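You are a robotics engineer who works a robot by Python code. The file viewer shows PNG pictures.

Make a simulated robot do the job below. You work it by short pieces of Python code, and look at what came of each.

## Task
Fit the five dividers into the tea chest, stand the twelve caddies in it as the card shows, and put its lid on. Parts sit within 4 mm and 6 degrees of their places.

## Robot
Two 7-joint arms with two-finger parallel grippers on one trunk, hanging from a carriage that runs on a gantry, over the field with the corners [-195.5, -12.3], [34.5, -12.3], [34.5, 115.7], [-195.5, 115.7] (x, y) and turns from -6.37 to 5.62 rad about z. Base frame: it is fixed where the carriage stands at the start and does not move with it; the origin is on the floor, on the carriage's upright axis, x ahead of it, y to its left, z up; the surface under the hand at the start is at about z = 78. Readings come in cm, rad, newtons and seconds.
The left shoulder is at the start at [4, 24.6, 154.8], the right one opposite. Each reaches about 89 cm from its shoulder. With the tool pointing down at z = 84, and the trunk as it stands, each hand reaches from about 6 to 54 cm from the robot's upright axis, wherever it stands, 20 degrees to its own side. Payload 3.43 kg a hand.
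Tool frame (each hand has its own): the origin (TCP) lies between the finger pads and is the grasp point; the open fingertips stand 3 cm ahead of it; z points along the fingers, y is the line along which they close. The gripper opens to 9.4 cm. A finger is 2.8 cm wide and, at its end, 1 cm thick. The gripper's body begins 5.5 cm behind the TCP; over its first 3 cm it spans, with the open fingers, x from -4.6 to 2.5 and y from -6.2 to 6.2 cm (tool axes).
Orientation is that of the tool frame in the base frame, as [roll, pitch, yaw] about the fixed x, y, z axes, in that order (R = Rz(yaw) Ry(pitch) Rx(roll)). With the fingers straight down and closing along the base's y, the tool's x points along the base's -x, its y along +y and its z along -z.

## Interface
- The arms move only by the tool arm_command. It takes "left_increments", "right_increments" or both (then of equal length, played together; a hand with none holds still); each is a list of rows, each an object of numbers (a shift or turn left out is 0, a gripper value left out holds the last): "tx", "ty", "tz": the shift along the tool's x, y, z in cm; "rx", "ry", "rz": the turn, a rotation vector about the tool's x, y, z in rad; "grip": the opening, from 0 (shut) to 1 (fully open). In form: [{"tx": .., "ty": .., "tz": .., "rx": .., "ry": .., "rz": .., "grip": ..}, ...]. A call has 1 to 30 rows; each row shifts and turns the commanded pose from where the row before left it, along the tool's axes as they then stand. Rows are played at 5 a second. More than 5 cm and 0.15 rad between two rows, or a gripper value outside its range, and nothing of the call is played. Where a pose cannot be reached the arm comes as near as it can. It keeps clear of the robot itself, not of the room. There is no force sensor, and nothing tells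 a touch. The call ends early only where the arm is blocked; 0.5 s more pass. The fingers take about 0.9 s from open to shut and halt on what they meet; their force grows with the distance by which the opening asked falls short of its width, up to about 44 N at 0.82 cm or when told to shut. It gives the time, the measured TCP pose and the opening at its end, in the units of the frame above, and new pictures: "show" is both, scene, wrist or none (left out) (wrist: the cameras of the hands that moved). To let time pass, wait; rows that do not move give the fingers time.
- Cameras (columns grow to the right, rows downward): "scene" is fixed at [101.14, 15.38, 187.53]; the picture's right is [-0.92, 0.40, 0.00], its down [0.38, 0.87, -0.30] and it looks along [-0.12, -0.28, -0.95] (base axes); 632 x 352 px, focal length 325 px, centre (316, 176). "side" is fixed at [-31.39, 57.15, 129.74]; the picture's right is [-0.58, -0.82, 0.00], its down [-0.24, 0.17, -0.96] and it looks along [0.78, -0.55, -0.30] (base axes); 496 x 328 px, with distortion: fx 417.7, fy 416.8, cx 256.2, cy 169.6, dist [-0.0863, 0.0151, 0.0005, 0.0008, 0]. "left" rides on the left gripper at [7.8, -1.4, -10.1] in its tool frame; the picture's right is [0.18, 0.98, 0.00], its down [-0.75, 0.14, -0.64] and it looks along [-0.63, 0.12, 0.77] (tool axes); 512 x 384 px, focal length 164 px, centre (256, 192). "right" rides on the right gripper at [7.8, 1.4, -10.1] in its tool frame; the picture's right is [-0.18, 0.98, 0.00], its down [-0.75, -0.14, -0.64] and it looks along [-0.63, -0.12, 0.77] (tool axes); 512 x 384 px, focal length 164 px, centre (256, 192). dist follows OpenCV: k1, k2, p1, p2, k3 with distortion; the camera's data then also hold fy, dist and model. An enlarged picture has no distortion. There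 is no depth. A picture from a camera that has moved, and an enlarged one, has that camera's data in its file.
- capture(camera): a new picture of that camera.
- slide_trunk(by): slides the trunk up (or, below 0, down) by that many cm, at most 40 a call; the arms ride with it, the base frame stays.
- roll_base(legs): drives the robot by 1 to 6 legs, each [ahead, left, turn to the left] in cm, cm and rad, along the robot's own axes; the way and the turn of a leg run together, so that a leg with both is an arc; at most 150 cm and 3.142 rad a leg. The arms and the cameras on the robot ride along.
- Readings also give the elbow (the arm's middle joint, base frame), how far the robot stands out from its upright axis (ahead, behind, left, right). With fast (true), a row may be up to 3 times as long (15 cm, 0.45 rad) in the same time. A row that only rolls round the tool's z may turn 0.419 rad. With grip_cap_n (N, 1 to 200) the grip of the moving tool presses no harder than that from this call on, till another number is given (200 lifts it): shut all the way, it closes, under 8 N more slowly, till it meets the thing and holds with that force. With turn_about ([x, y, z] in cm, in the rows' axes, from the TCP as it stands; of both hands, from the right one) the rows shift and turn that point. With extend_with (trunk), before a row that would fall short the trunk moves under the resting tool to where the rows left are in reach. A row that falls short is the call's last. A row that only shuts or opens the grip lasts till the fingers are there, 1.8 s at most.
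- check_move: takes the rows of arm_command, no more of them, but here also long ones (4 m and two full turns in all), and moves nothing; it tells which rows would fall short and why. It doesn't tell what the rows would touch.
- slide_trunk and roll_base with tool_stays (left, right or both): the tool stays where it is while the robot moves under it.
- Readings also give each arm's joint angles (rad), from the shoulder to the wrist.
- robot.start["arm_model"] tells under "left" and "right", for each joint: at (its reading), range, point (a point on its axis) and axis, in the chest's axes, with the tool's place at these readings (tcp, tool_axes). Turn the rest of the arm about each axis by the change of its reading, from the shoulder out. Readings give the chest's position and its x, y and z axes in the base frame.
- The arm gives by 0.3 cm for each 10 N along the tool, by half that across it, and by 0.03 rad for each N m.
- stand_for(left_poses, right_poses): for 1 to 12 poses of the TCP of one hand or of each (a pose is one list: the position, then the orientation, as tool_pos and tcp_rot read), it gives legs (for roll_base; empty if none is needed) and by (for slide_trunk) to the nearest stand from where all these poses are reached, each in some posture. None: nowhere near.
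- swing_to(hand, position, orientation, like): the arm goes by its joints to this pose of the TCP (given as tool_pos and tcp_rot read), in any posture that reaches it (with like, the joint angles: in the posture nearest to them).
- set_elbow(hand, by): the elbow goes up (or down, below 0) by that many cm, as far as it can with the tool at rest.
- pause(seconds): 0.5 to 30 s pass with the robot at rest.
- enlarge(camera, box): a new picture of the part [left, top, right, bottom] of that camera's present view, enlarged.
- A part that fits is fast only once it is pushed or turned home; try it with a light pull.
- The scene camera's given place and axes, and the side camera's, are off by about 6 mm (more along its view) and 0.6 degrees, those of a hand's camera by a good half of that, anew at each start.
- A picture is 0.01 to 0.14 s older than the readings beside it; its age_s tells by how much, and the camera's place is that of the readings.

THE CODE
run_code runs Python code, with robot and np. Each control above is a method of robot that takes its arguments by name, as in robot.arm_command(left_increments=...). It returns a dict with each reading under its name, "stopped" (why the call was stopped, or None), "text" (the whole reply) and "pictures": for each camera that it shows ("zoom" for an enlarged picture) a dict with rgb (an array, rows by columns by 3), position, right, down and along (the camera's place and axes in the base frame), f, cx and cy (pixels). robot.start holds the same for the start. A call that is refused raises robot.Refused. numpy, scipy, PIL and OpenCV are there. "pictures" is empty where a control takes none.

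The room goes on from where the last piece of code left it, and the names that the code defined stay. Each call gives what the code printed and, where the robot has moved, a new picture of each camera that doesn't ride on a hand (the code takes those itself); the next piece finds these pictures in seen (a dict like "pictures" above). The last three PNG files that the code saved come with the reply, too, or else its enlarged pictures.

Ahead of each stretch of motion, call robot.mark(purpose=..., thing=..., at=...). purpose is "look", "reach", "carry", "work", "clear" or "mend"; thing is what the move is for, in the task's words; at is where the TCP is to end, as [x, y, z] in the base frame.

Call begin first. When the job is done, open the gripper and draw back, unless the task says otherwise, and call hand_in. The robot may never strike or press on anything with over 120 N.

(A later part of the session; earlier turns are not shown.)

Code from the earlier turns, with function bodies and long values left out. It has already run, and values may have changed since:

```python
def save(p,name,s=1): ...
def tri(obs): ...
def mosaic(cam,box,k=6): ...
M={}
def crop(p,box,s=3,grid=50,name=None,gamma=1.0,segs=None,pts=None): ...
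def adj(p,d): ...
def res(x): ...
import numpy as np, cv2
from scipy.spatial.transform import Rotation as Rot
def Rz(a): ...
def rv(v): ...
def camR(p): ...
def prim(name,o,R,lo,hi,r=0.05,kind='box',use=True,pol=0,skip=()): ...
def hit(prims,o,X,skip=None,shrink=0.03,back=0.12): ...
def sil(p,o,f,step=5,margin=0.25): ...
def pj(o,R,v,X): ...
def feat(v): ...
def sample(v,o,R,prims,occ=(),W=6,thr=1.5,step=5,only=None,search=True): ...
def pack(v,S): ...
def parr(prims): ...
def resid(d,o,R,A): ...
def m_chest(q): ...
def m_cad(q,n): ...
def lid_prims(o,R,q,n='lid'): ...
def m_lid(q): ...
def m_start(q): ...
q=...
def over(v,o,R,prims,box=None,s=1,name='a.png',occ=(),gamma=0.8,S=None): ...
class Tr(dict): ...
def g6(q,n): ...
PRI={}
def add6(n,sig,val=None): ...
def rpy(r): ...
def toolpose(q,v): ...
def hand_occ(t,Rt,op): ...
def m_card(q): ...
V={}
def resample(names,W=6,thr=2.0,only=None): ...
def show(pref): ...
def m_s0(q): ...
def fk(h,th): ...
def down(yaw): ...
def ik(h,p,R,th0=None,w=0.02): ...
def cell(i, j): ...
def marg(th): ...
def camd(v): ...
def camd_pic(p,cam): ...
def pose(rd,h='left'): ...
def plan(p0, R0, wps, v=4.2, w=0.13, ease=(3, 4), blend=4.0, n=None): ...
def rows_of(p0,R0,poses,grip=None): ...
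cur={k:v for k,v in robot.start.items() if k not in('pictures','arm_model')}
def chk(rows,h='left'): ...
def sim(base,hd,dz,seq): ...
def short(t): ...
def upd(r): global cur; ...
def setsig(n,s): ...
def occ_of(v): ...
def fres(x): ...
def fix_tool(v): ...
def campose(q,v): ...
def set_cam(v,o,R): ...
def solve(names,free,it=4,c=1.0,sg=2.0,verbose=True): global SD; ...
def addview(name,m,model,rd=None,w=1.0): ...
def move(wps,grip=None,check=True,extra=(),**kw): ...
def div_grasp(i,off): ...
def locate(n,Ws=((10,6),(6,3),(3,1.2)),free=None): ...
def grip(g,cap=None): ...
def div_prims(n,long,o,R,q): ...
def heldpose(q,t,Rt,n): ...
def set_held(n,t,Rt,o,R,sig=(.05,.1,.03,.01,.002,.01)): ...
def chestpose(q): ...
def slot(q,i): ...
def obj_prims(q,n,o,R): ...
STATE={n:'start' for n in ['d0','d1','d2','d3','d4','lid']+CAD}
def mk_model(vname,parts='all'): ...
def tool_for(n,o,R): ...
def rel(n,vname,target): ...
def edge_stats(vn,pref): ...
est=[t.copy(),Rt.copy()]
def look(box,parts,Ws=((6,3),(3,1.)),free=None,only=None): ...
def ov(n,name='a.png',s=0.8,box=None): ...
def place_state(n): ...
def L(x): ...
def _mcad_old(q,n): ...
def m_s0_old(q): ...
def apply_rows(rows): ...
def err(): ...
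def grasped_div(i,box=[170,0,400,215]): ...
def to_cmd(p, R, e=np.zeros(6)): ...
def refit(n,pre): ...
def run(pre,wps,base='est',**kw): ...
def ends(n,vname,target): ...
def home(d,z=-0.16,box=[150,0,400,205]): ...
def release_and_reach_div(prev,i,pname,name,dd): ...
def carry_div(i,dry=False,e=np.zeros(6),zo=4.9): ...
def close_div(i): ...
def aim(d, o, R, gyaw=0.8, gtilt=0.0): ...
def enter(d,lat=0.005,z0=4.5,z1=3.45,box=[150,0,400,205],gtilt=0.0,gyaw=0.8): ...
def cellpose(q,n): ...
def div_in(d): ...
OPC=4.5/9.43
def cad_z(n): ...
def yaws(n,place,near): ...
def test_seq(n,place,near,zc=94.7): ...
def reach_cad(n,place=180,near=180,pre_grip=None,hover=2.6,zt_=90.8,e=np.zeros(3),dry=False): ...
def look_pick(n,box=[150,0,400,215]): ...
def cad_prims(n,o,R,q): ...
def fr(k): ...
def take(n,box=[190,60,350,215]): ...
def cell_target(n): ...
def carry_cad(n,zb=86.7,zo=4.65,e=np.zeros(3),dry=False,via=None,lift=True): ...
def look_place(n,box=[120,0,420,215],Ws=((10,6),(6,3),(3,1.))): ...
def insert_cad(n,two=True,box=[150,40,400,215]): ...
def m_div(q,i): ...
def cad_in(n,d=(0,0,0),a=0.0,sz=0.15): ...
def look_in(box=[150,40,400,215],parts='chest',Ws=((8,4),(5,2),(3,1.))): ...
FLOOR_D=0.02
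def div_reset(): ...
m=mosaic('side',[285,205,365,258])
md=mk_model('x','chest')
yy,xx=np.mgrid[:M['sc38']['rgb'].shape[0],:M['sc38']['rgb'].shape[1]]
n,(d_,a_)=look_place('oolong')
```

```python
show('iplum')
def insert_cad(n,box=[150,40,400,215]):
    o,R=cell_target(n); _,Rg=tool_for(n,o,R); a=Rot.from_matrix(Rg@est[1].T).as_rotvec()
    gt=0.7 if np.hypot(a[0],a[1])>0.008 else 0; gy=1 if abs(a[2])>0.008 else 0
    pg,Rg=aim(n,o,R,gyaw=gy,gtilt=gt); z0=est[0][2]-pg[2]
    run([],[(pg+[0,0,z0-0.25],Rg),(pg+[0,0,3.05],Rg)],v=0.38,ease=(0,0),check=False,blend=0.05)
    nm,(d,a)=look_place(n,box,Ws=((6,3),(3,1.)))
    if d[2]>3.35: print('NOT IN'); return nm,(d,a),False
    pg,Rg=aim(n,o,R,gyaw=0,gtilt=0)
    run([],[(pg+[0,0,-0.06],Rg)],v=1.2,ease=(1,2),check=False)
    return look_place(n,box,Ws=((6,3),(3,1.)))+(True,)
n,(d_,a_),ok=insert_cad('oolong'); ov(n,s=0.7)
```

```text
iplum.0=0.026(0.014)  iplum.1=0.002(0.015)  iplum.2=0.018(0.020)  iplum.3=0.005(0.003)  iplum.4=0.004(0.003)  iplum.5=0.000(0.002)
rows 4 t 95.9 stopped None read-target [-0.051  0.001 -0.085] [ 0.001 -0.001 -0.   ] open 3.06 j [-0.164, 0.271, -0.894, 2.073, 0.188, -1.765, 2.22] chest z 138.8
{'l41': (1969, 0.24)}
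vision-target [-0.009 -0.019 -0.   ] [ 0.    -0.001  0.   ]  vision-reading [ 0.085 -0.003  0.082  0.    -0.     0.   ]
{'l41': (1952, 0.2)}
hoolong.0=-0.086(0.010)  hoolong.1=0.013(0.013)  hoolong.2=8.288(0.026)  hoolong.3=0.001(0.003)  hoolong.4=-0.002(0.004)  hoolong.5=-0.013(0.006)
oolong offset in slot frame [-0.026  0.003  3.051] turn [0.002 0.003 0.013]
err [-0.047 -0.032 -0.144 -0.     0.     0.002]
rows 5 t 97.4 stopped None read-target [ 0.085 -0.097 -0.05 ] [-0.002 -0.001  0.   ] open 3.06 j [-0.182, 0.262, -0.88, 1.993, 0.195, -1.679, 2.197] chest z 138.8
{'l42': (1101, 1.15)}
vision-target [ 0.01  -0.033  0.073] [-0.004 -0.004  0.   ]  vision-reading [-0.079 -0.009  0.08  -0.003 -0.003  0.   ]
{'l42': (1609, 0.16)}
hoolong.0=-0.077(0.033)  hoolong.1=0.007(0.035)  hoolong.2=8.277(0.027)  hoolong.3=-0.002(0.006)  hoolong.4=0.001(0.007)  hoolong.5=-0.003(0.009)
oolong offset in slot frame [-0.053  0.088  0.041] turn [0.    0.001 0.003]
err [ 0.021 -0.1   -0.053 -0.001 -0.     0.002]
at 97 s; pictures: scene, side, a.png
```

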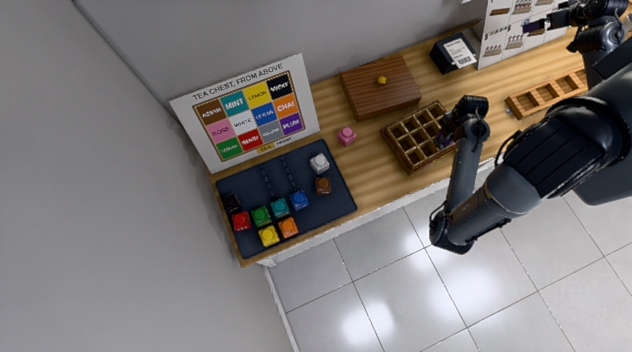

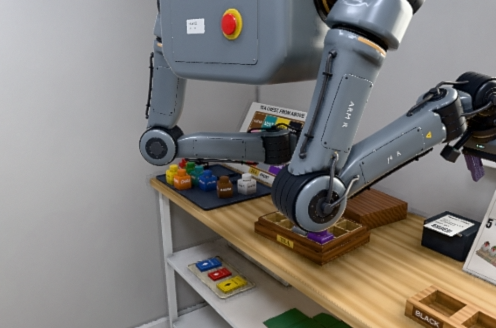

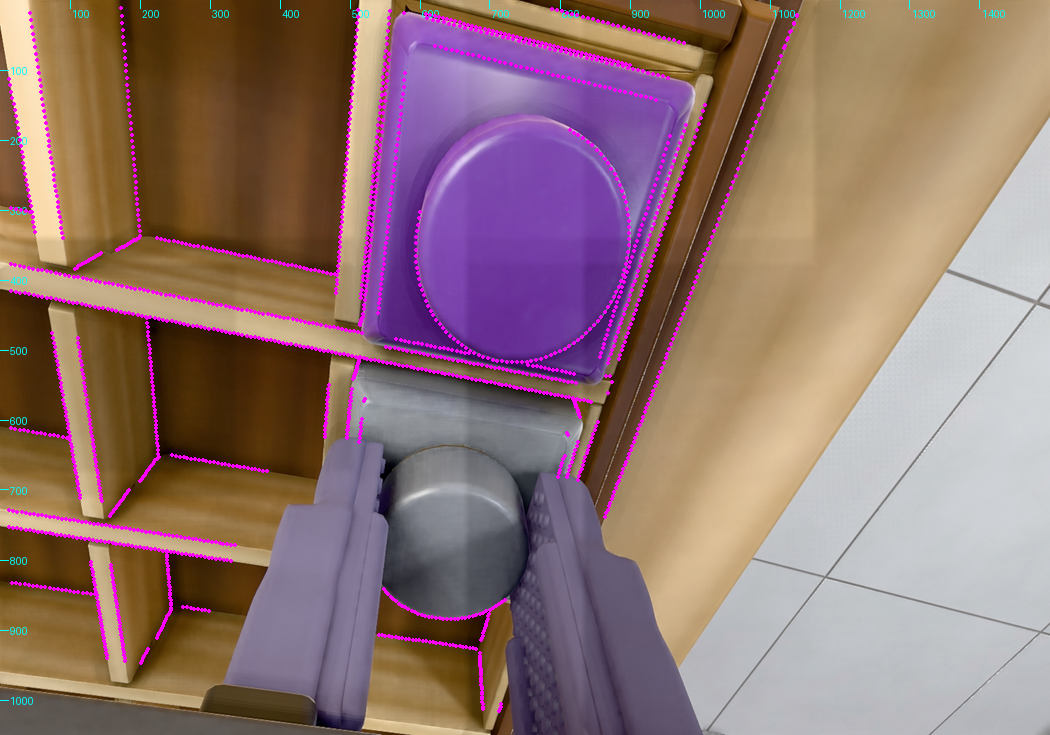

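```python
FLOOR=0.155
def look_place(n,box=[120,0,420,215],Ws=((10,6),(6,3),(3,1.)),fith=True):
    fh=(lambda k:k.startswith('h'+n+'.')) if fith else (lambda k:False)
    nm=look(box,'chest',Ws=Ws[:-1],free=fh)
    for W in(4,3):
        resample([nm],W); solve([nm],lambda k:k.startswith('v'+nm+'.') or fh(k) or (k.startswith('i') and k[1:].split('.')[0] in STATE),it=3,c=1.0,verbose=W==3)
    est[0],est[1]=toolpose(q,V[nm])
    if fith: show('h'+n)
    r_=rel(n,nm,cell_target(n)); print('err',err()); return nm,r_
def insert_cad(n,box=[150,40,400,215]):
    o,R=cell_target(n); _,Rg=tool_for(n,o,R); a=Rot.from_matrix(Rg@est[1].T).as_rotvec()
    gt=0.7 if np.hypot(a[0],a[1])>0.008 else 0; gy=1 if abs(a[2])>0.008 else 0
    pg,Rg=aim(n,o,R,gyaw=gy,gtilt=gt); z0=est[0][2]-pg[2]
    run([],[(pg+[0,0,z0-0.25],Rg),(pg+[0,0,3.05],Rg)],v=0.38,ease=(0,0),check=False,blend=0.05)
    nm,(d,a)=look_place(n,box,Ws=((8,4),(5,2),(3,1.)),fith=False)
    if d[2]>3.35: print('NOT IN'); return nm,(d,a),False
    pg,Rg=aim(n,o,R,gyaw=0,gtilt=0)
    run([],[(pg+[0,0,-0.06],Rg)],v=1.2,ease=(1,2),check=False)
    return look_place(n,box,Ws=((8,4),(5,2),(3,1.)),fith=False)+(True,)
def let_go(n,d):
    robot.mark(purpose='clear',thing=n+' caddy',at=L(est[0])); grip(OPC); cad_in(n,(d[0]*.7,d[1]*.7,0),sz=0.05)
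let_go('oolong',d_)
reach_cad('rose',180,190,zt_=91.3,hover=2.3,e=np.array([0,-0.08,0]))
n=look_pick('rose'); ov(n,s=0.6)
```

```text
t 98.1 open 4.45 None
rows 12 t 100.9 stopped None read-target [ 0.193 -0.121 -0.036] [-0.001  0.003  0.002] open 4.45 j [0.042, 0.033, 0.059, 1.682, 0.222, -1.73, 1.431] chest z 138.79
{'l43': (326, 0.46)}
vision-target [ 0.075 -0.018 -0.09 ] [-0.002  0.001  0.003]  vision-reading [-0.089  0.034 -0.028  0.    -0.003 -0.001]
{'l43': (329, 0.31)}
rose moved by [ 0.13  -0.024 -0.003] sd [np.float64(0.022), np.float64(0.026), np.float64(0.003)] samples 300 med 0.33 hand-caddy [0.094 0.071] err [ 0.225 -0.033 -0.116 -0.002  0.003  0.004]
at 101 s; pictures: scene, side, a.png
```

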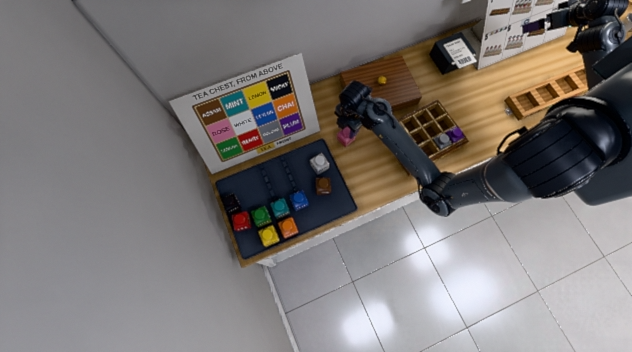

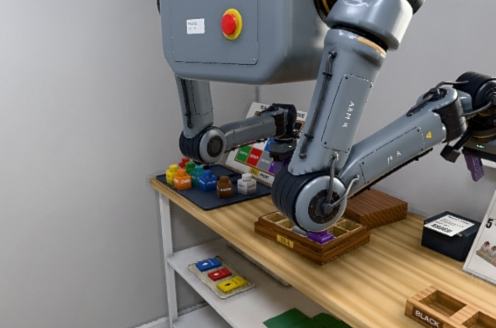

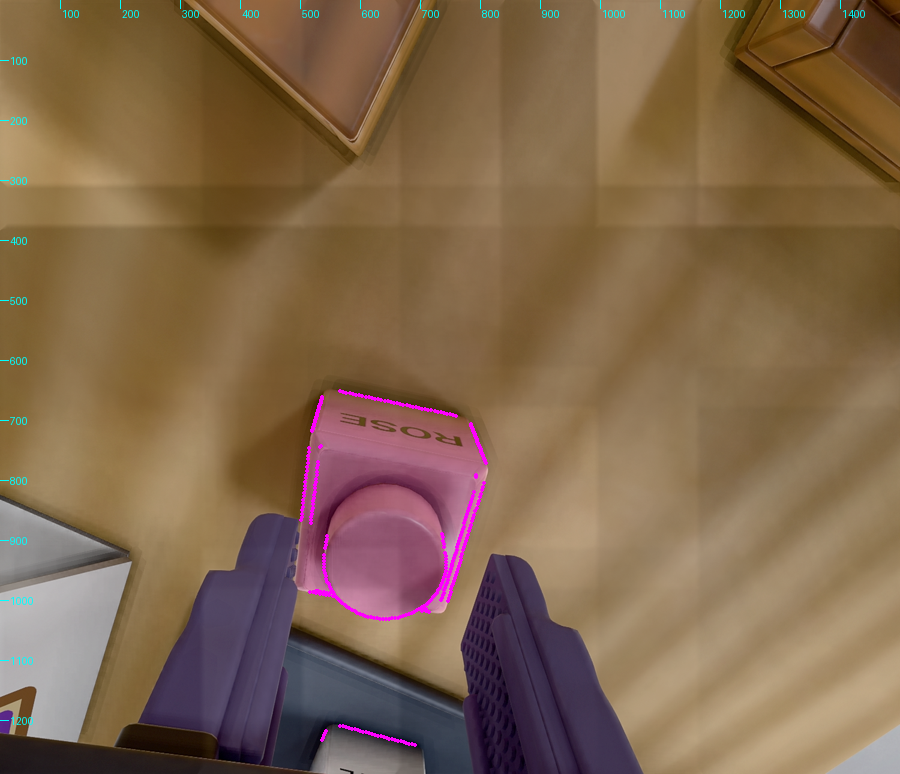

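```python
def do_place(n,zb=86.7,e=np.array([0.0,-0.06,-0.05]),**kw):
    carry_cad(n,zb=zb,e=e,**kw)
    nm,(d,a)=look_place(n); ov(nm,'a.png',s=0.55)
    med=np.median(np.abs(V[nm]['r']))
    if np.hypot(d[0],d[1])>0.35 or np.abs(a).max()>0.03 or med>0.4 or np.abs(g6(q,'v'+nm)[:3]).max()>0.22: print('CHECK FIRST'); return nm,d,False
    nm,(d,a),ok=insert_cad(n); ov(nm,'b.png',s=0.55); return nm,d,ok
n=take('rose')
n,d_,ok=do_place('rose',zb=84.8)
```

```text
rows 4 t 102.8 stopped None read-target [-0.343 -0.031  0.104] [ 0.     0.    -0.001] open 3.07 j [0.04, 0.021, 0.065, 1.625, 0.225, -1.667, 1.422] chest z 138.79
{'l44': (186, 0.13)}
vision-target [-0.257 -0.022 -0.021] [-0.    -0.001  0.   ]  vision-reading [ 0. -0.  0. -0. -0. -0.]
expected [-0.019  0.006  8.35  -0.001 -0.003  0.007]
hrose.0=-0.085(0.007)  hrose.1=-0.010(0.011)  hrose.2=8.324(0.020)  hrose.3=0.001(0.003)  hrose.4=0.001(0.003)  hrose.5=0.008(0.004)
rows 11 t 105.3 stopped None read-target [-0.035 -0.016 -0.151] [ 0.    -0.001  0.002] open 3.07 j [-0.283, 0.183, -0.445, 2.135, 0.162, -1.805, 1.813] chest z 138.8
{'l45': (2481, 0.38)}
vision-target [-0.051  0.03  -0.077] [-0.002 -0.002  0.   ]  vision-reading [-0.052  0.012  0.073 -0.003 -0.    -0.002]
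{'l45': (2473, 0.16)}
hrose.0=-0.088(0.007)  hrose.1=-0.010(0.012)  hrose.2=8.336(0.020)  hrose.3=0.001(0.003)  hrose.4=0.001(0.003)  hrose.5=0.008(0.004)
rose offset in slot frame [ 0.009 -0.064  4.597] turn [0.001 0.001 0.001]
err [-0.026  0.005 -0.09  -0.    -0.001  0.001]
rows 5 t 106.6 stopped None read-target [-0.012 -0.037  0.027] [ 0. -0.  0.] open 3.07 j [-0.288, 0.178, -0.442, 2.094, 0.166, -1.759, 1.805] chest z 138.8
{'l46': (1947, 0.21)}
vision-target [ 0.022 -0.016 -0.003] [ 0.001 -0.     0.001]  vision-reading [-0.031  0.016  0.03   0.001  0.001  0.   ]
{'l46': (1951, 0.15)}
rose offset in slot frame [-0.021  0.01   3.048] turn [0.001 0.002 0.002]
err [-0.007 -0.004 -0.093 -0.    -0.002  0.002]
rows 5 t 107.9 stopped None read-target [-0.018  0.103  0.047] [ 0.  0. -0.] open 3.07 j [-0.298, 0.166, -0.436, 2.012, 0.171, -1.674, 1.789] chest z 138.8
{'l47': (1972, 0.2)}
vision-target [-0.046 -0.006  0.049] [-0.  0. -0.]  vision-reading [-0.013 -0.035  0.011 -0.     0.    -0.   ]
{'l47': (1972, 0.16)}
rose offset in slot frame [ 0.047  0.006 -0.014] turn [0.001 0.002 0.001]
err [-0.049 -0.01  -0.047 -0.001 -0.002  0.002]
at 108 s; pictures: scene, side, a.png, b.png
```

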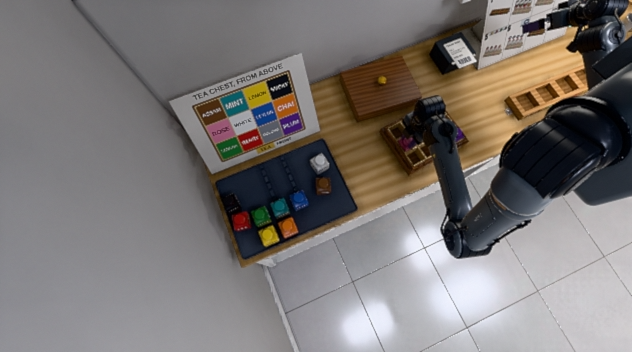

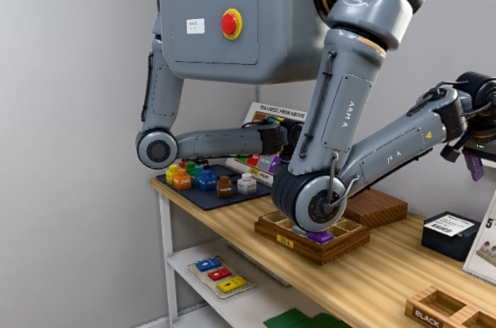

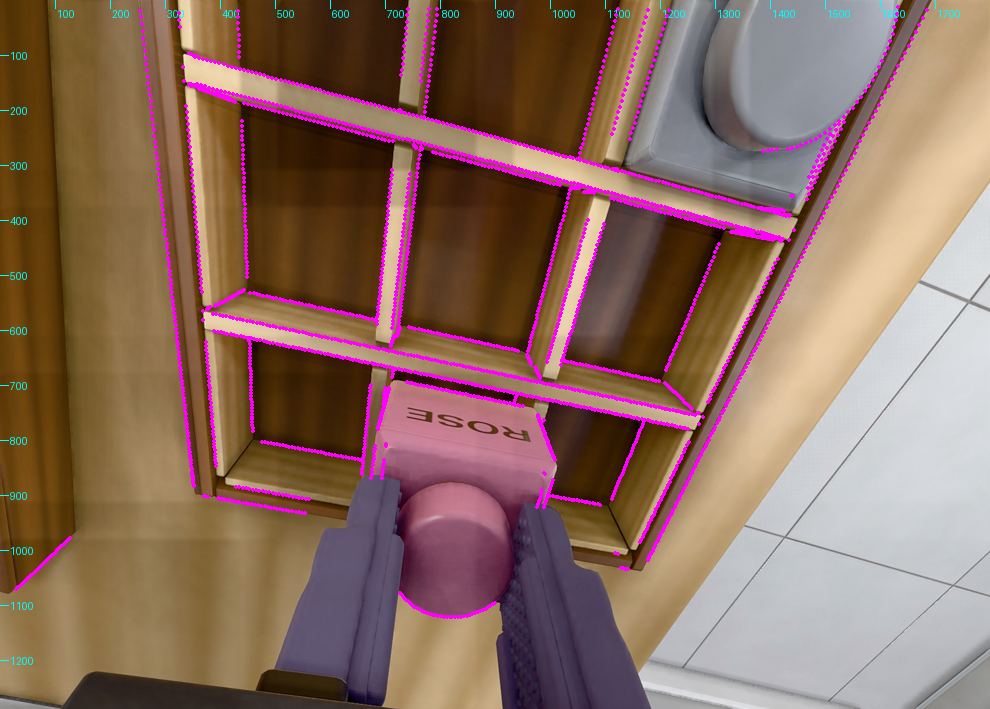

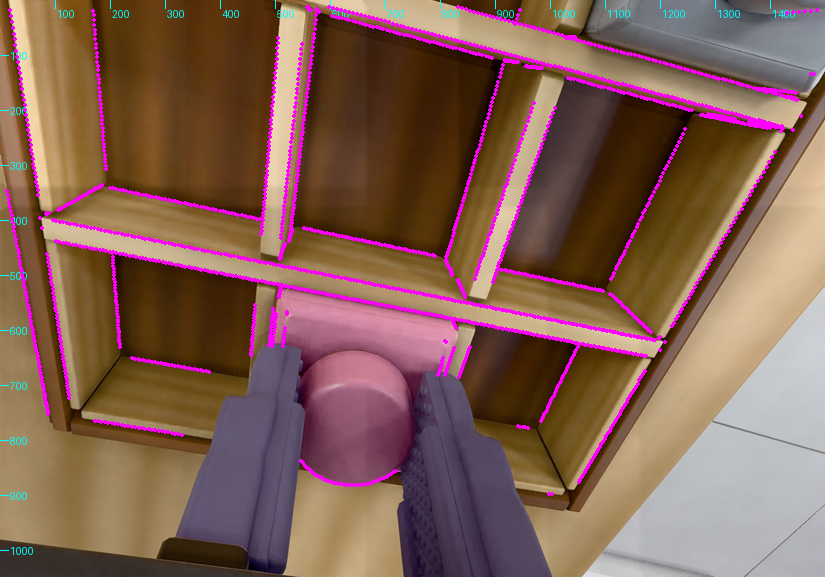

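```python
def fetch(prev,d,n,near=180,e=np.array([0.03,-0.08,-0.03])):
    let_go(prev,d)
    old=np.array([q[n+'.x'],q[n+'.y']])
    reach_cad(n,180,near,zt_=91.3,hover=2.3,e=e)
    nm=look_pick(n); ov(nm,'c.png',s=0.5)
    m=np.isin(V[nm]['d']['i'],[s_['i'] for s_ in V[nm]['S'] if s_['name'].startswith(n)])
    if m.sum()<150 or np.median(np.abs(V[nm]['r'][m]))>0.8 or np.linalg.norm(est[0][:2]-[q[n+'.x'],q[n+'.y']])>0.5: raise RuntimeError('check the pick first')
    return take(n)
n=fetch('rose',d_,'white',190)
n,d_,ok=do_place('white')
```

```text
t 108.6 open 4.48 None
rows 12 t 111.3 stopped None read-target [ 0.06   0.003 -0.117] [0.006 0.001 0.002] open 4.48 j [0.047, 0.054, 0.414, 1.67, 0.171, -1.742, 0.967] chest z 138.8
{'l48': (392, 0.36)}
vision-target [ 0.015 -0.022 -0.13 ] [ 0.005 -0.     0.005]  vision-reading [-0.007  0.035  0.035 -0.    -0.     0.001]
{'l48': (388, 0.34)}
white moved by [-0.003 -0.009 -0.001] sd [np.float64(0.013), np.float64(0.014), np.float64(0.003)] samples 273 med 0.28 hand-caddy [-0.015  0.055] err [ 0.012 -0.034 -0.129  0.005 -0.     0.005]
rows 4 t 113.2 stopped None read-target [-0.156 -0.037  0.043] [ 0.001 -0.001 -0.002] open 3.07 j [0.051, 0.045, 0.419, 1.609, 0.173, -1.679, 0.962] chest z 138.8
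{'l49': (304, 0.21)}
vision-target [-0.077 -0.061 -0.015] [ 0.    -0.001 -0.001]  vision-reading [ 0.047 -0.018  0.005  0.    -0.    -0.   ]
expected [ 0.007 -0.032  8.35   0.005  0.001  0.005]
hwhite.0=-0.040(0.006)  hwhite.1=-0.053(0.011)  hwhite.2=8.333(0.020)  hwhite.3=0.008(0.002)  hwhite.4=0.004(0.003)  hwhite.5=0.007(0.004)
rows 16 t 116.7 stopped None read-target [-0.08  0.02 -0.17] [ 0.001 -0.002  0.002] open 3.07 j [-0.202, 0.168, -0.593, 2.075, 0.087, -1.824, 2.023] chest z 138.85
{'l50': (2724, 0.36)}
vision-target [ 0.008  0.023 -0.171] [ 0.001 -0.002  0.003]  vision-reading [ 0.059 -0.006  0.017  0.    -0.    -0.   ]
{'l50': (2684, 0.18)}
hwhite.0=-0.039(0.007)  hwhite.1=-0.050(0.012)  hwhite.2=8.343(0.020)  hwhite.3=0.008(0.003)  hwhite.4=0.006(0.003)  hwhite.5=0.008(0.004)
white offset in slot frame [-0.021 -0.085  4.53 ] turn [-0.001  0.001  0.002]
err [-0.007  0.012 -0.162  0.001 -0.003  0.002]
rows 4 t 117.9 stopped None read-target [-0.089 -0.055  0.01 ] [-0.004  0.001 -0.002] open 3.07 j [-0.206, 0.166, -0.592, 2.037, 0.089, -1.784, 2.018] chest z 138.85
{'l51': (2199, 0.25)}
vision-target [-0.044 -0.042  0.071] [-0.001  0.001 -0.   ]  vision-reading [-0.032  0.019  0.018  0.001 -0.    -0.   ]
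{'l51': (2165, 0.21)}
white offset in slot frame [0.058 0.047 3.121] turn [ 0.001 -0.     0.001]
err [-0.05  -0.022 -0.091 -0.001 -0.002  0.002]
rows 5 t 119.1 stopped None read-target [-0.156  0.139  0.06 ] [ 0.     0.    -0.003] open 3.07 j [-0.22, 0.164, -0.588, 1.958, 0.096, -1.695, 2.005] chest z 138.86
{'l52': (2097, 0.27)}
vision-target [-0.016  0.059  0.073] [ 0.001 -0.    -0.001]  vision-reading [ 0.085 -0.055  0.023  0.    -0.     0.001]
{'l52': (2079, 0.21)}
white offset in slot frame [ 0.01  -0.067  0.009] turn [ 0.    -0.     0.001]
err [-0.061  0.039 -0.022 -0.    -0.002  0.001]
at 119 s; pictures: scene, side, c.png, a.png, b.png
```

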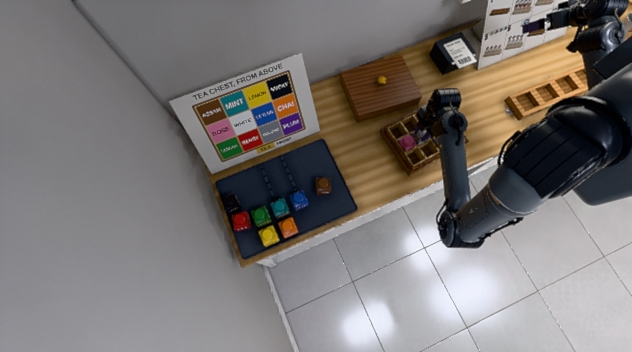

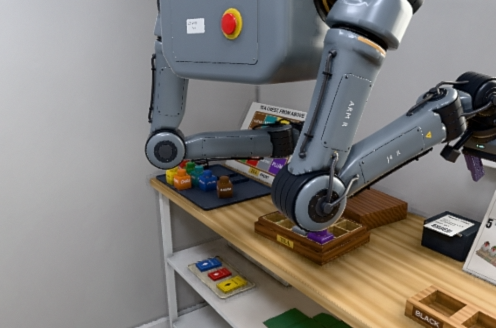

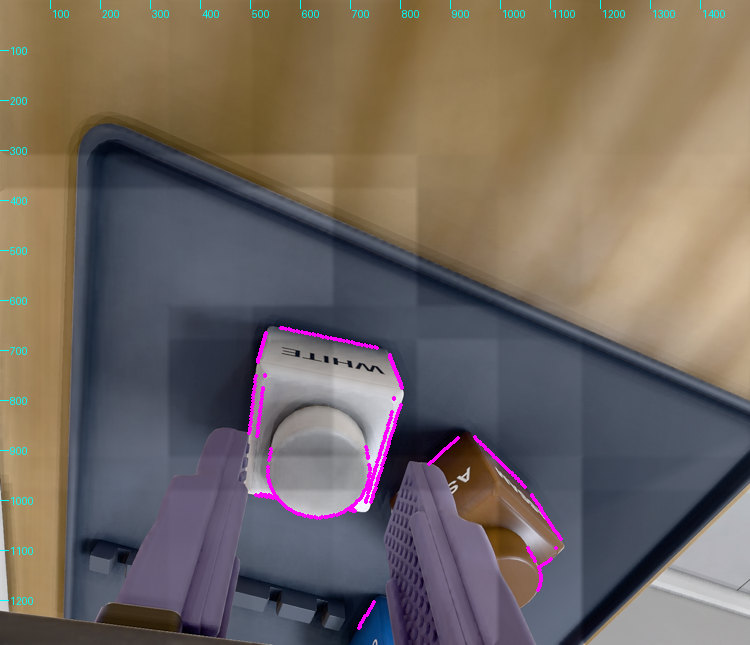

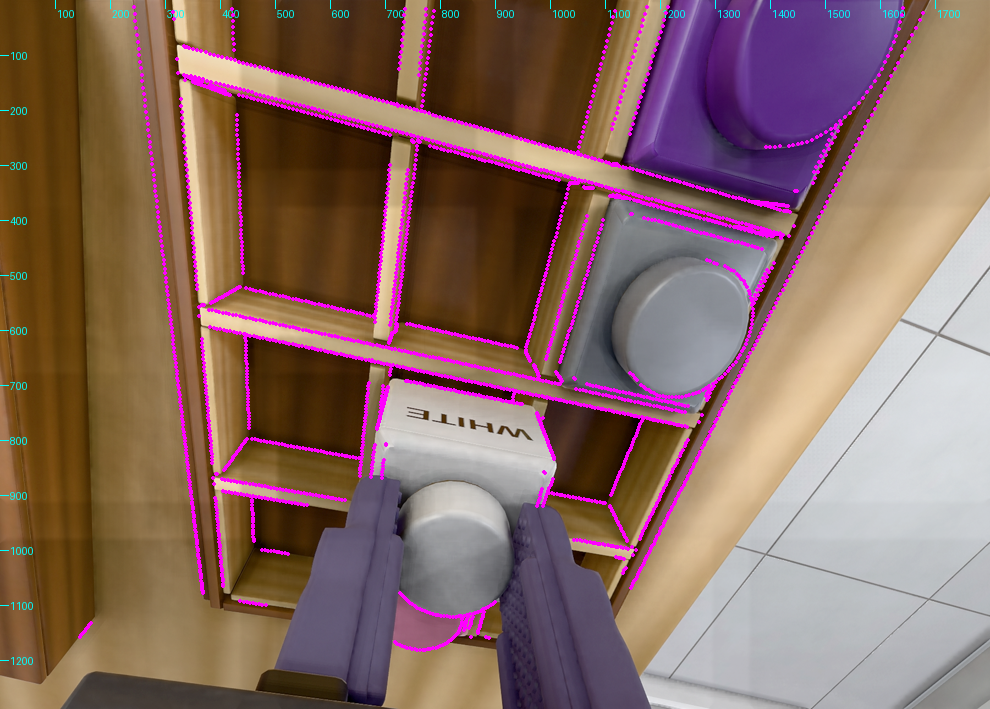

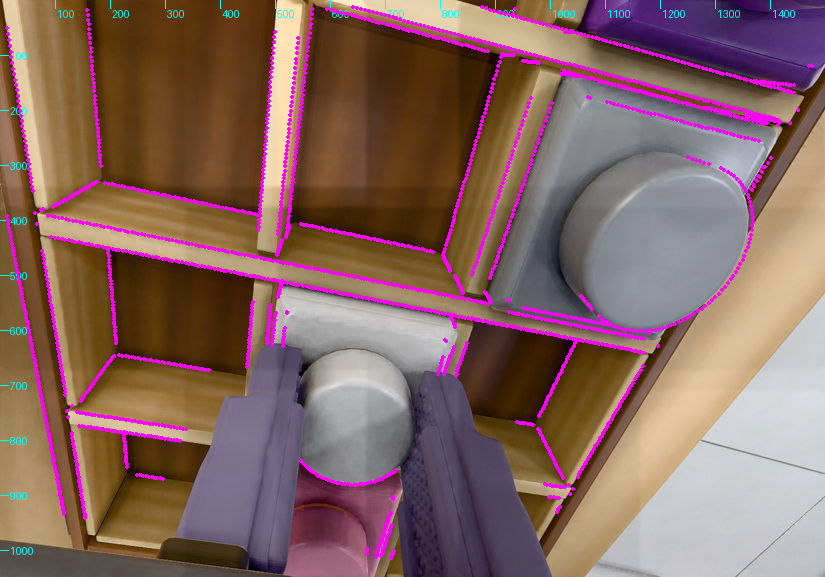

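```python
EC=np.array([-0.03,-0.01,-0.1]); assert ok
n=fetch('white',d_,'assam',160)
n,d_,ok=do_place('assam',e=EC)
```

```text
t 119.9 open 4.49 None
rows 14 t 123.0 stopped None read-target [ 0.137 -0.091 -0.017] [ 0.004 -0.003  0.003] open 4.49 j [-0.051, -0.042, 0.654, 1.815, -0.035, -1.751, 0.412] chest z 138.74
{'l53': (380, 0.63)}
vision-target [ 0.012 -0.108  0.009] [ 0.004 -0.002  0.006]  vision-reading [-0.065 -0.005  0.043 -0.001  0.001  0.003]
{'l53': (372, 0.36)}
assam moved by [ 0.015  0.035 -0.01 ] sd [np.float64(0.016), np.float64(0.013), np.float64(0.003)] samples 297 med 0.44 hand-caddy [-0.011 -0.031] err [ 0.033 -0.076  0.003  0.004 -0.002  0.004]
rows 4 t 124.7 stopped None read-target [-0.174 -0.017 -0.087] [-0.    -0.001 -0.   ] open 3.05 j [-0.058, -0.042, 0.649, 1.758, -0.033, -1.684, 0.415] chest z 138.74
{'l54': (229, 0.13)}
vision-target [-0.033 -0.04  -0.058] [-0.001 -0.002  0.001]  vision-reading [ 0.044 -0.008  0.032 -0.    -0.     0.   ]
expected [ 0.001 -0.029  8.35   0.005  0.     0.014]
hassam.0=-0.052(0.007)  hassam.1=-0.030(0.011)  hassam.2=8.347(0.021)  hassam.3=0.004(0.003)  hassam.4=0.002(0.003)  hassam.5=0.012(0.004)
rows 15 t 128.2 stopped None read-target [-0.154 -0.076 -0.104] [-0.002 -0.005 -0.004] open 3.05 j [-0.148, 0.075, -0.365, 1.991, 0.045, -1.831, 1.82] chest z 138.84
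{'l55': (2343, 0.39)}
vision-target [-0.115 -0.037 -0.141] [-0.001 -0.005 -0.004]  vision-reading [-0.057  0.023  0.018 -0.    -0.    -0.   ]
{'l55': (2315, 0.2)}
hassam.0=-0.038(0.007)  hassam.1=-0.035(0.011)  hassam.2=8.330(0.021)  hassam.3=0.006(0.003)  hassam.4=0.005(0.003)  hassam.5=0.014(0.004)
assam offset in slot frame [0.046 0.036 4.622] turn [ 0.003  0.001 -0.005]
err [-0.094 -0.043 -0.146 -0.    -0.004 -0.003]
rows 5 t 129.5 stopped None read-target [ 0.067  0.157 -0.086] [-0.002 -0.001 -0.003] open 3.05 j [-0.161, 0.079, -0.361, 1.958, 0.049, -1.785, 1.813] chest z 138.84
{'l56': (1873, 0.27)}
vision-target [ 0.069  0.11  -0.039] [ 0.001  0.    -0.   ]  vision-reading [-0.024 -0.017  0.045  0.002  0.001  0.001]
{'l56': (1880, 0.21)}
assam offset in slot frame [-0.076 -0.114  3.016] turn [ 0.002  0.001 -0.006]
err [-0.023  0.076 -0.18   0.    -0.004 -0.003]
rows 5 t 131.0 stopped None read-target [-0.021 -0.062  0.054] [-0.     0.002 -0.003] open 3.05 j [-0.164, 0.075, -0.361, 1.876, 0.056, -1.7, 1.806] chest z 138.85
{'l57': (1808, 0.27)}
vision-target [ 0.013 -0.034  0.045] [-0.001  0.001 -0.   ]  vision-reading [ 0.029  0.012  0.031 -0.001 -0.     0.   ]
{'l57': (1812, 0.2)}
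assam offset in slot frame [-0.001  0.044 -0.024] turn [ 0.002  0.    -0.006]
err [ 0.006  0.035 -0.144 -0.    -0.003 -0.004]
at 131 s; pictures: scene, side, c.png, a.png, b.png
```

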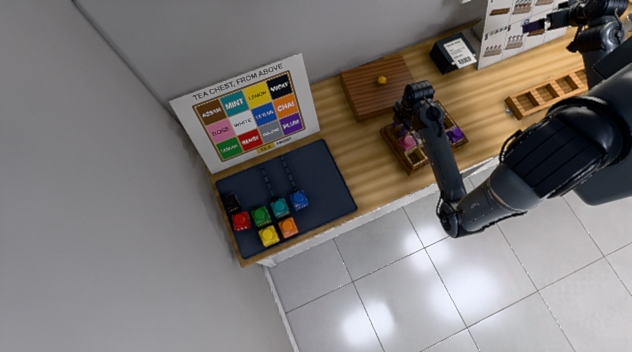

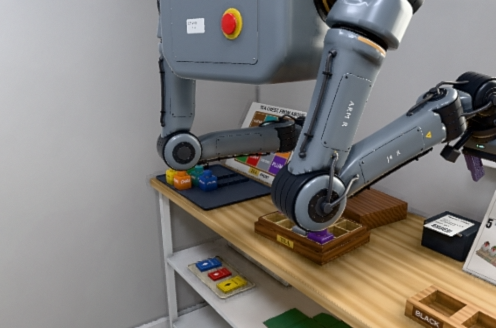

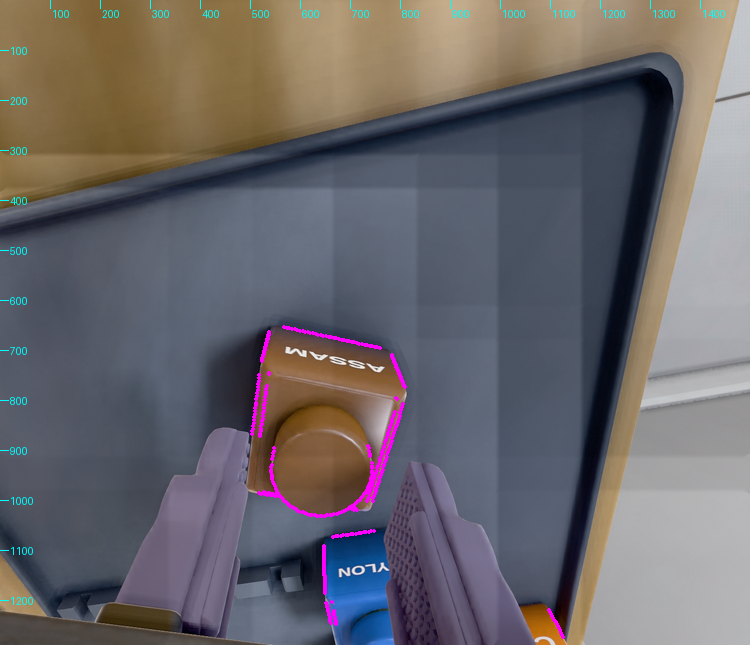

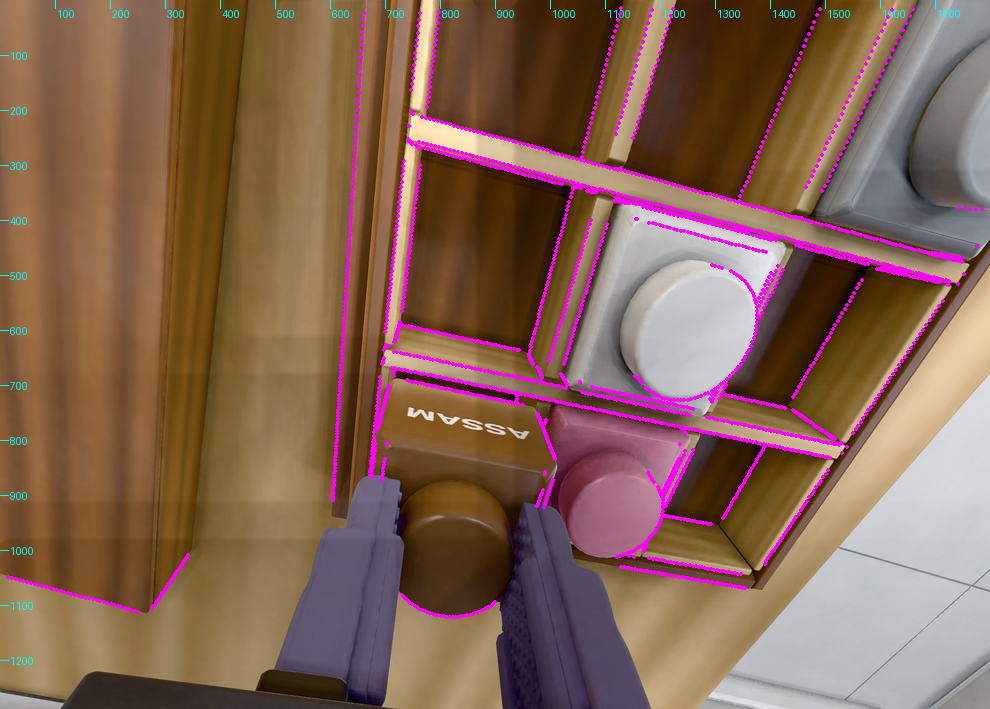

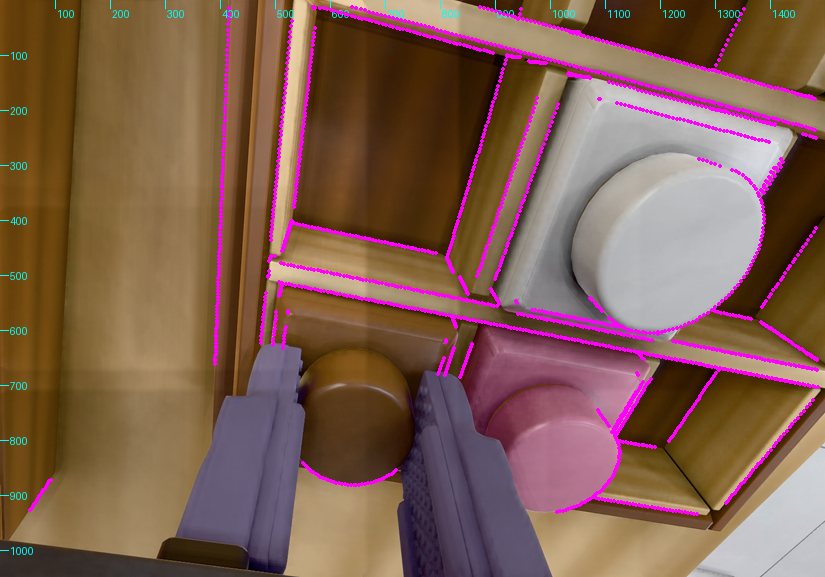

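```python
def soft(pg):
    c=pg[:2]-est[0][:2]; c=np.sign(c)*np.maximum(0.55*np.abs(c),np.abs(c)-0.045); return np.r_[est[0][:2]+c,pg[2]]
def insert_cad(n,box=[150,40,400,215]):
    o,R=cell_target(n); _,Rg=tool_for(n,o,R); a=Rot.from_matrix(Rg@est[1].T).as_rotvec()
    gt=0.7 if np.hypot(a[0],a[1])>0.008 else 0; gy=1 if abs(a[2])>0.008 else 0
    pg,Rg=aim(n,o,R,gyaw=gy,gtilt=gt); pg=soft(pg); z0=est[0][2]-pg[2]
    run([],[(pg+[0,0,z0-0.25],Rg),(pg+[0,0,3.05],Rg)],v=0.4,ease=(0,0),check=False,blend=0.05)
    nm,(d,a)=look_place(n,box,Ws=((8,4),(5,2),(3,1.)),fith=False)
    if d[2]>3.35: print('NOT IN'); return nm,(d,a),False
    pg,Rg=aim(n,o,R,gyaw=0,gtilt=0); pg=soft(pg)
    run([],[(pg+[0,0,-0.06],Rg)],v=1.2,ease=(1,2),check=False)
    return look_place(n,box,Ws=((8,4),(5,2),(3,1.)),fith=False)+(True,)
EC=np.array([-0.04,0.0,-0.12]); assert ok
n=fetch('assam',d_,'ceylon',180)
n,d_,ok=do_place('ceylon',e=EC)
```

```text
t 131.7 open 4.43 None
rows 15 t 135.2 stopped None read-target [-0.151 -0.069  0.113] [-0.003 -0.004 -0.001] open 4.43 j [0.091, 0.089, 0.831, 1.602, -0.051, -1.726, 0.609] chest z 138.82
{'l58': (438, 0.29)}
vision-target [-0.068 -0.068  0.065] [-0.003 -0.003 -0.003]  vision-reading [ 0.03   0.03  -0.079 -0.001 -0.    -0.001]
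{'l58': (398, 0.25)}
ceylon moved by [ 0.009 -0.003  0.003] sd [np.float64(0.026), np.float64(0.01), np.float64(0.003)] samples 275 med 0.24 hand-caddy [-0.101  0.003] err [-0.062 -0.079  0.063 -0.002 -0.004 -0.002]
rows 4 t 137.1 stopped None read-target [ 0.057  0.029 -0.107] [-0.001 -0.     0.   ] open 3.08 j [0.089, 0.093, 0.829, 1.534, -0.047, -1.658, 0.607] chest z 138.82
{'l59': (248, 0.17)}
vision-target [ 0.106  0.033 -0.089] [ 0.    -0.     0.001]  vision-reading [-0.002  0.015  0.015  0.    -0.     0.   ]
expected [ 0.022  0.012  8.35  -0.002  0.004 -0.005]
hceylon.0=0.080(0.006)  hceylon.1=0.001(0.011)  hceylon.2=8.360(0.020)  hceylon.3=-0.001(0.002)  hceylon.4=0.004(0.003)  hceylon.5=-0.004(0.004)
rows 20 t 141.5 stopped None read-target [-0.059  0.035 -0.227] [ 0.005 -0.006  0.001] open 3.08 j [-0.164, 0.073, -0.641, 2.0, -0.176, -1.836, 2.293] chest z 138.8
{'l60': (2491, 0.48)}
vision-target [-0.054 -0.001 -0.16 ] [ 0.005 -0.005  0.001]  vision-reading [-0.006 -0.013  0.049  0.     0.001  0.   ]
{'l60': (2413, 0.16)}
hceylon.0=0.083(0.006)  hceylon.1=0.001(0.011)  hceylon.2=8.368(0.020)  hceylon.3=-0.001(0.002)  hceylon.4=0.007(0.003)  hceylon.5=-0.002(0.004)
ceylon offset in slot frame [-0.023 -0.045  4.589] turn [-0.004  0.003 -0.   ]
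err [-0.066  0.004 -0.174  0.005 -0.006  0.001]
rows 4 t 142.6 stopped None read-target [ 0.017 -0.044  0.064] [-0.    -0.001  0.   ] open 3.08 j [-0.162, 0.082, -0.642, 1.962, -0.173, -1.794, 2.295] chest z 138.8
{'l61': (2126, 0.39)}
vision-target [ 0.059 -0.085  0.034] [ 0.001 -0.002  0.   ]  vision-reading [-0.005 -0.05  -0.043  0.001 -0.001  0.001]
{'l61': (2121, 0.2)}
ceylon offset in slot frame [-0.081  0.064  3.074] turn [-0.004  0.004 -0.001]
err [ 0.012 -0.065 -0.149  0.005 -0.007  0.001]
rows 5 t 143.9 stopped None read-target [-0.033  0.092  0.084] [-0.     0.001 -0.002] open 3.08 j [-0.157, 0.103, -0.654, 1.885, -0.164, -1.707, 2.304] chest z 138.81
{'l62': (1972, 0.28)}
vision-target [0.012 0.029 0.061] [-0.  0.  0.]  vision-reading [ 0.039 -0.055  0.019  0.    -0.002  0.002]
{'l62': (1924, 0.18)}
ceylon offset in slot frame [-0.049  0.005 -0.008] turn [-0.003  0.003 -0.001]
err [ 0.052 -0.017 -0.098  0.004 -0.006  0.   ]
at 144 s; pictures: scene, side, c.png, a.png, b.png
```

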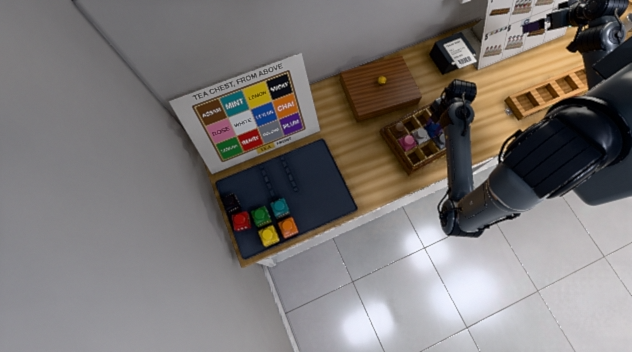

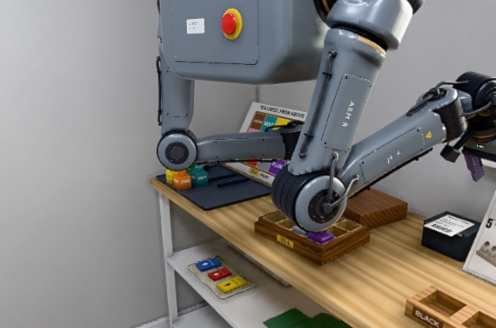

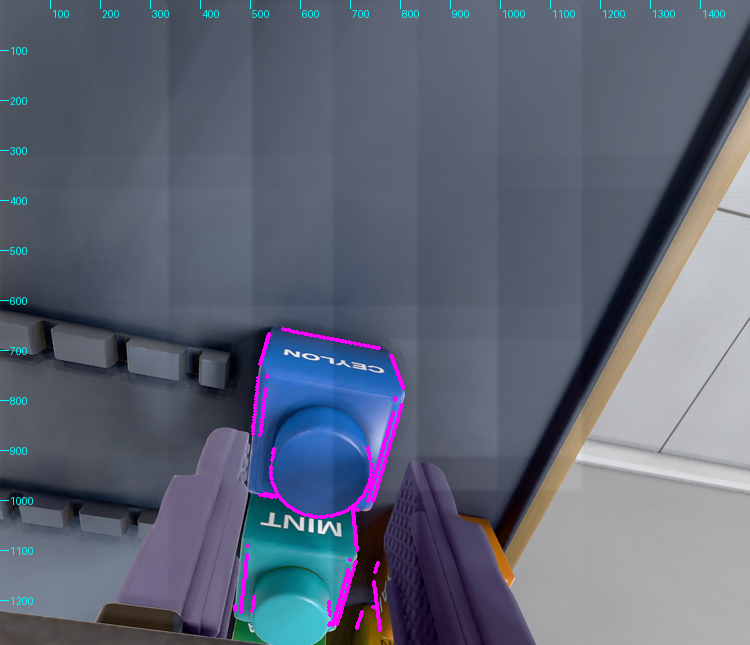

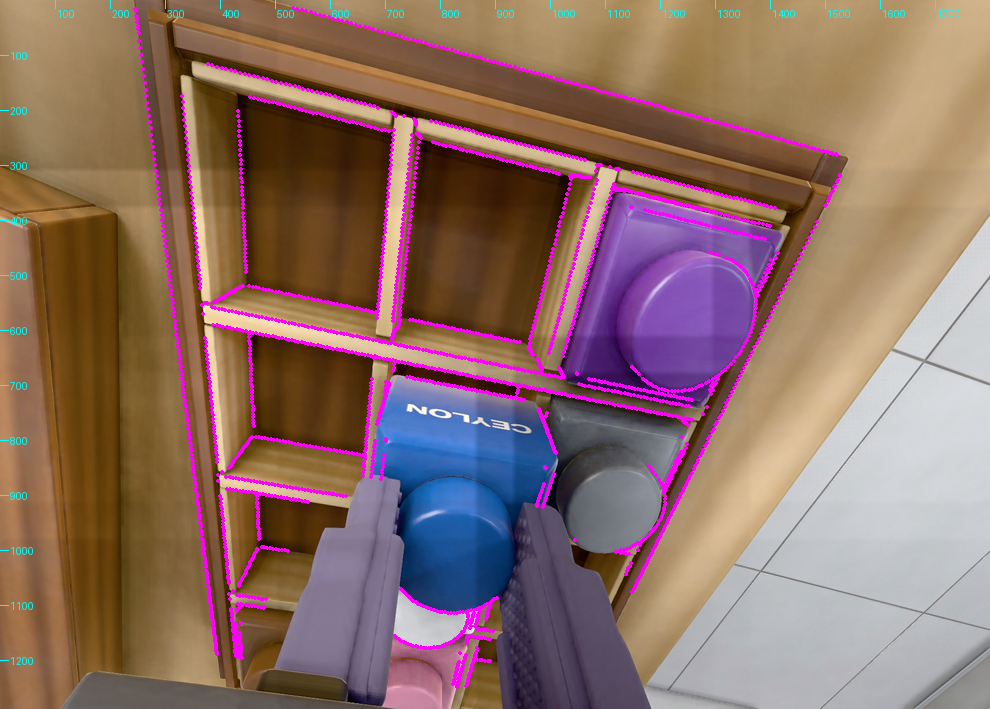

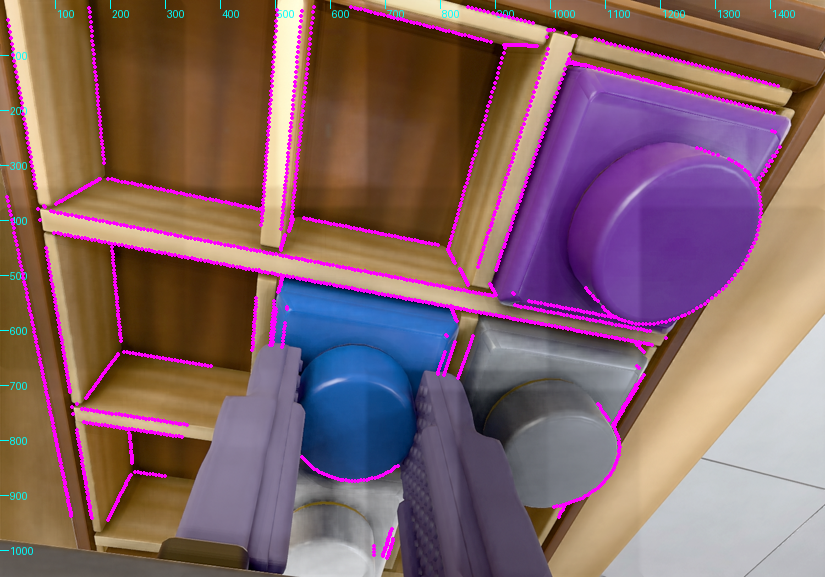

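```python
EC=np.array([-0.03,-0.01,-0.14]); assert ok
n=fetch('ceylon',d_,'mint',180,e=np.array([0,-0.08,0]))
n,d_,ok=do_place('mint',e=EC)
```

```text
t 144.6 open 4.48 None
rows 19 t 148.8 stopped None read-target [ 0.01  -0.192  0.133] [ 0.001 -0.003 -0.003] open 4.48 j [0.202, 0.237, 0.909, 1.365, -0.171, -1.676, 0.639] chest z 138.76
{'l63': (573, 0.31)}
vision-target [-0.035 -0.153  0.005] [-0.    -0.004 -0.001]  vision-reading [-0.058  0.02  -0.078 -0.001 -0.     0.   ]
{'l63': (562, 0.27)}
mint moved by [-0.001  0.002 -0.003] sd [np.float64(0.009), np.float64(0.007), np.float64(0.003)] samples 269 med 0.28 hand-caddy [-0.033 -0.078] err [-0.034 -0.154 -0.002  0.001 -0.004 -0.001]
rows 4 t 150.7 stopped None read-target [ 0.01  -0.063 -0.027] [-0.     0.001 -0.002] open 3.03 j [0.195, 0.244, 0.901, 1.3, -0.164, -1.609, 0.639] chest z 138.76
{'l64': (338, 0.16)}
vision-target [-0.008 -0.027 -0.016] [ 0.     0.    -0.001]  vision-reading [-0.041  0.046  0.075  0.     0.     0.001]
expected [ 0.023 -0.004  8.35   0.001  0.004  0.002]
hmint.0=0.020(0.007)  hmint.1=-0.008(0.011)  hmint.2=8.331(0.020)  hmint.3=0.001(0.003)  hmint.4=0.006(0.003)  hmint.5=0.003(0.004)
rows 20 t 155.0 stopped None read-target [-0.154  0.021 -0.028] [-0.002 -0.001 -0.006] open 3.03 j [-0.124, -0.003, -0.407, 1.941, -0.229, -1.834, 2.108] chest z 138.78
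{'l65': (2445, 0.48)}
vision-target [-0.084 -0.059 -0.067] [-0.003 -0.003 -0.005]  vision-reading [-0.023  0.015  0.023  0.    -0.001 -0.001]
{'l65': (2420, 0.23)}
hmint.0=0.021(0.006)  hmint.1=-0.004(0.011)  hmint.2=8.351(0.020)  hmint.3=0.000(0.003)  hmint.4=0.010(0.003)  hmint.5=0.004(0.004)
mint offset in slot frame [0.023 0.065 4.671] turn [ 0.002 -0.003 -0.006]
err [-0.061 -0.066 -0.1   -0.002 -0.002 -0.005]
rows 5 t 156.3 stopped None read-target [0.047 0.04  0.012] [ 0.002  0.001 -0.001] open 3.03 j [-0.129, 0.01, -0.414, 1.904, -0.225, -1.789, 2.114] chest z 138.78
{'l66': (2053, 0.25)}
vision-target [ 0.034  0.075 -0.016] [ 0. -0. -0.]  vision-reading [-0.032  0.028  0.035 -0.002  0.    -0.001]
{'l66': (2061, 0.22)}
mint offset in slot frame [-0.031 -0.043  3.013] turn [ 0.    -0.003 -0.007]
err [-0.021 -0.006 -0.137 -0.    -0.002 -0.005]
rows 5 t 157.8 stopped None read-target [0.005 0.053 0.112] [-0.001 -0.001  0.004] open 3.03 j [-0.124, 0.033, -0.428, 1.826, -0.213, -1.705, 2.126] chest z 138.78
{'l67': (1891, 0.23)}
vision-target [ 0.04  -0.014  0.067] [ 0.001 -0.001  0.004]  vision-reading [-0.005 -0.025 -0.011  0.001  0.    -0.001]
{'l67': (1901, 0.19)}
mint offset in slot frame [-0.07 -0.01  0.01] turn [-0.    -0.002 -0.002]
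err [ 0.033 -0.015 -0.067  0.    -0.003 -0.001]
at 158 s; pictures: scene, side, c.png, a.png, b.png
```

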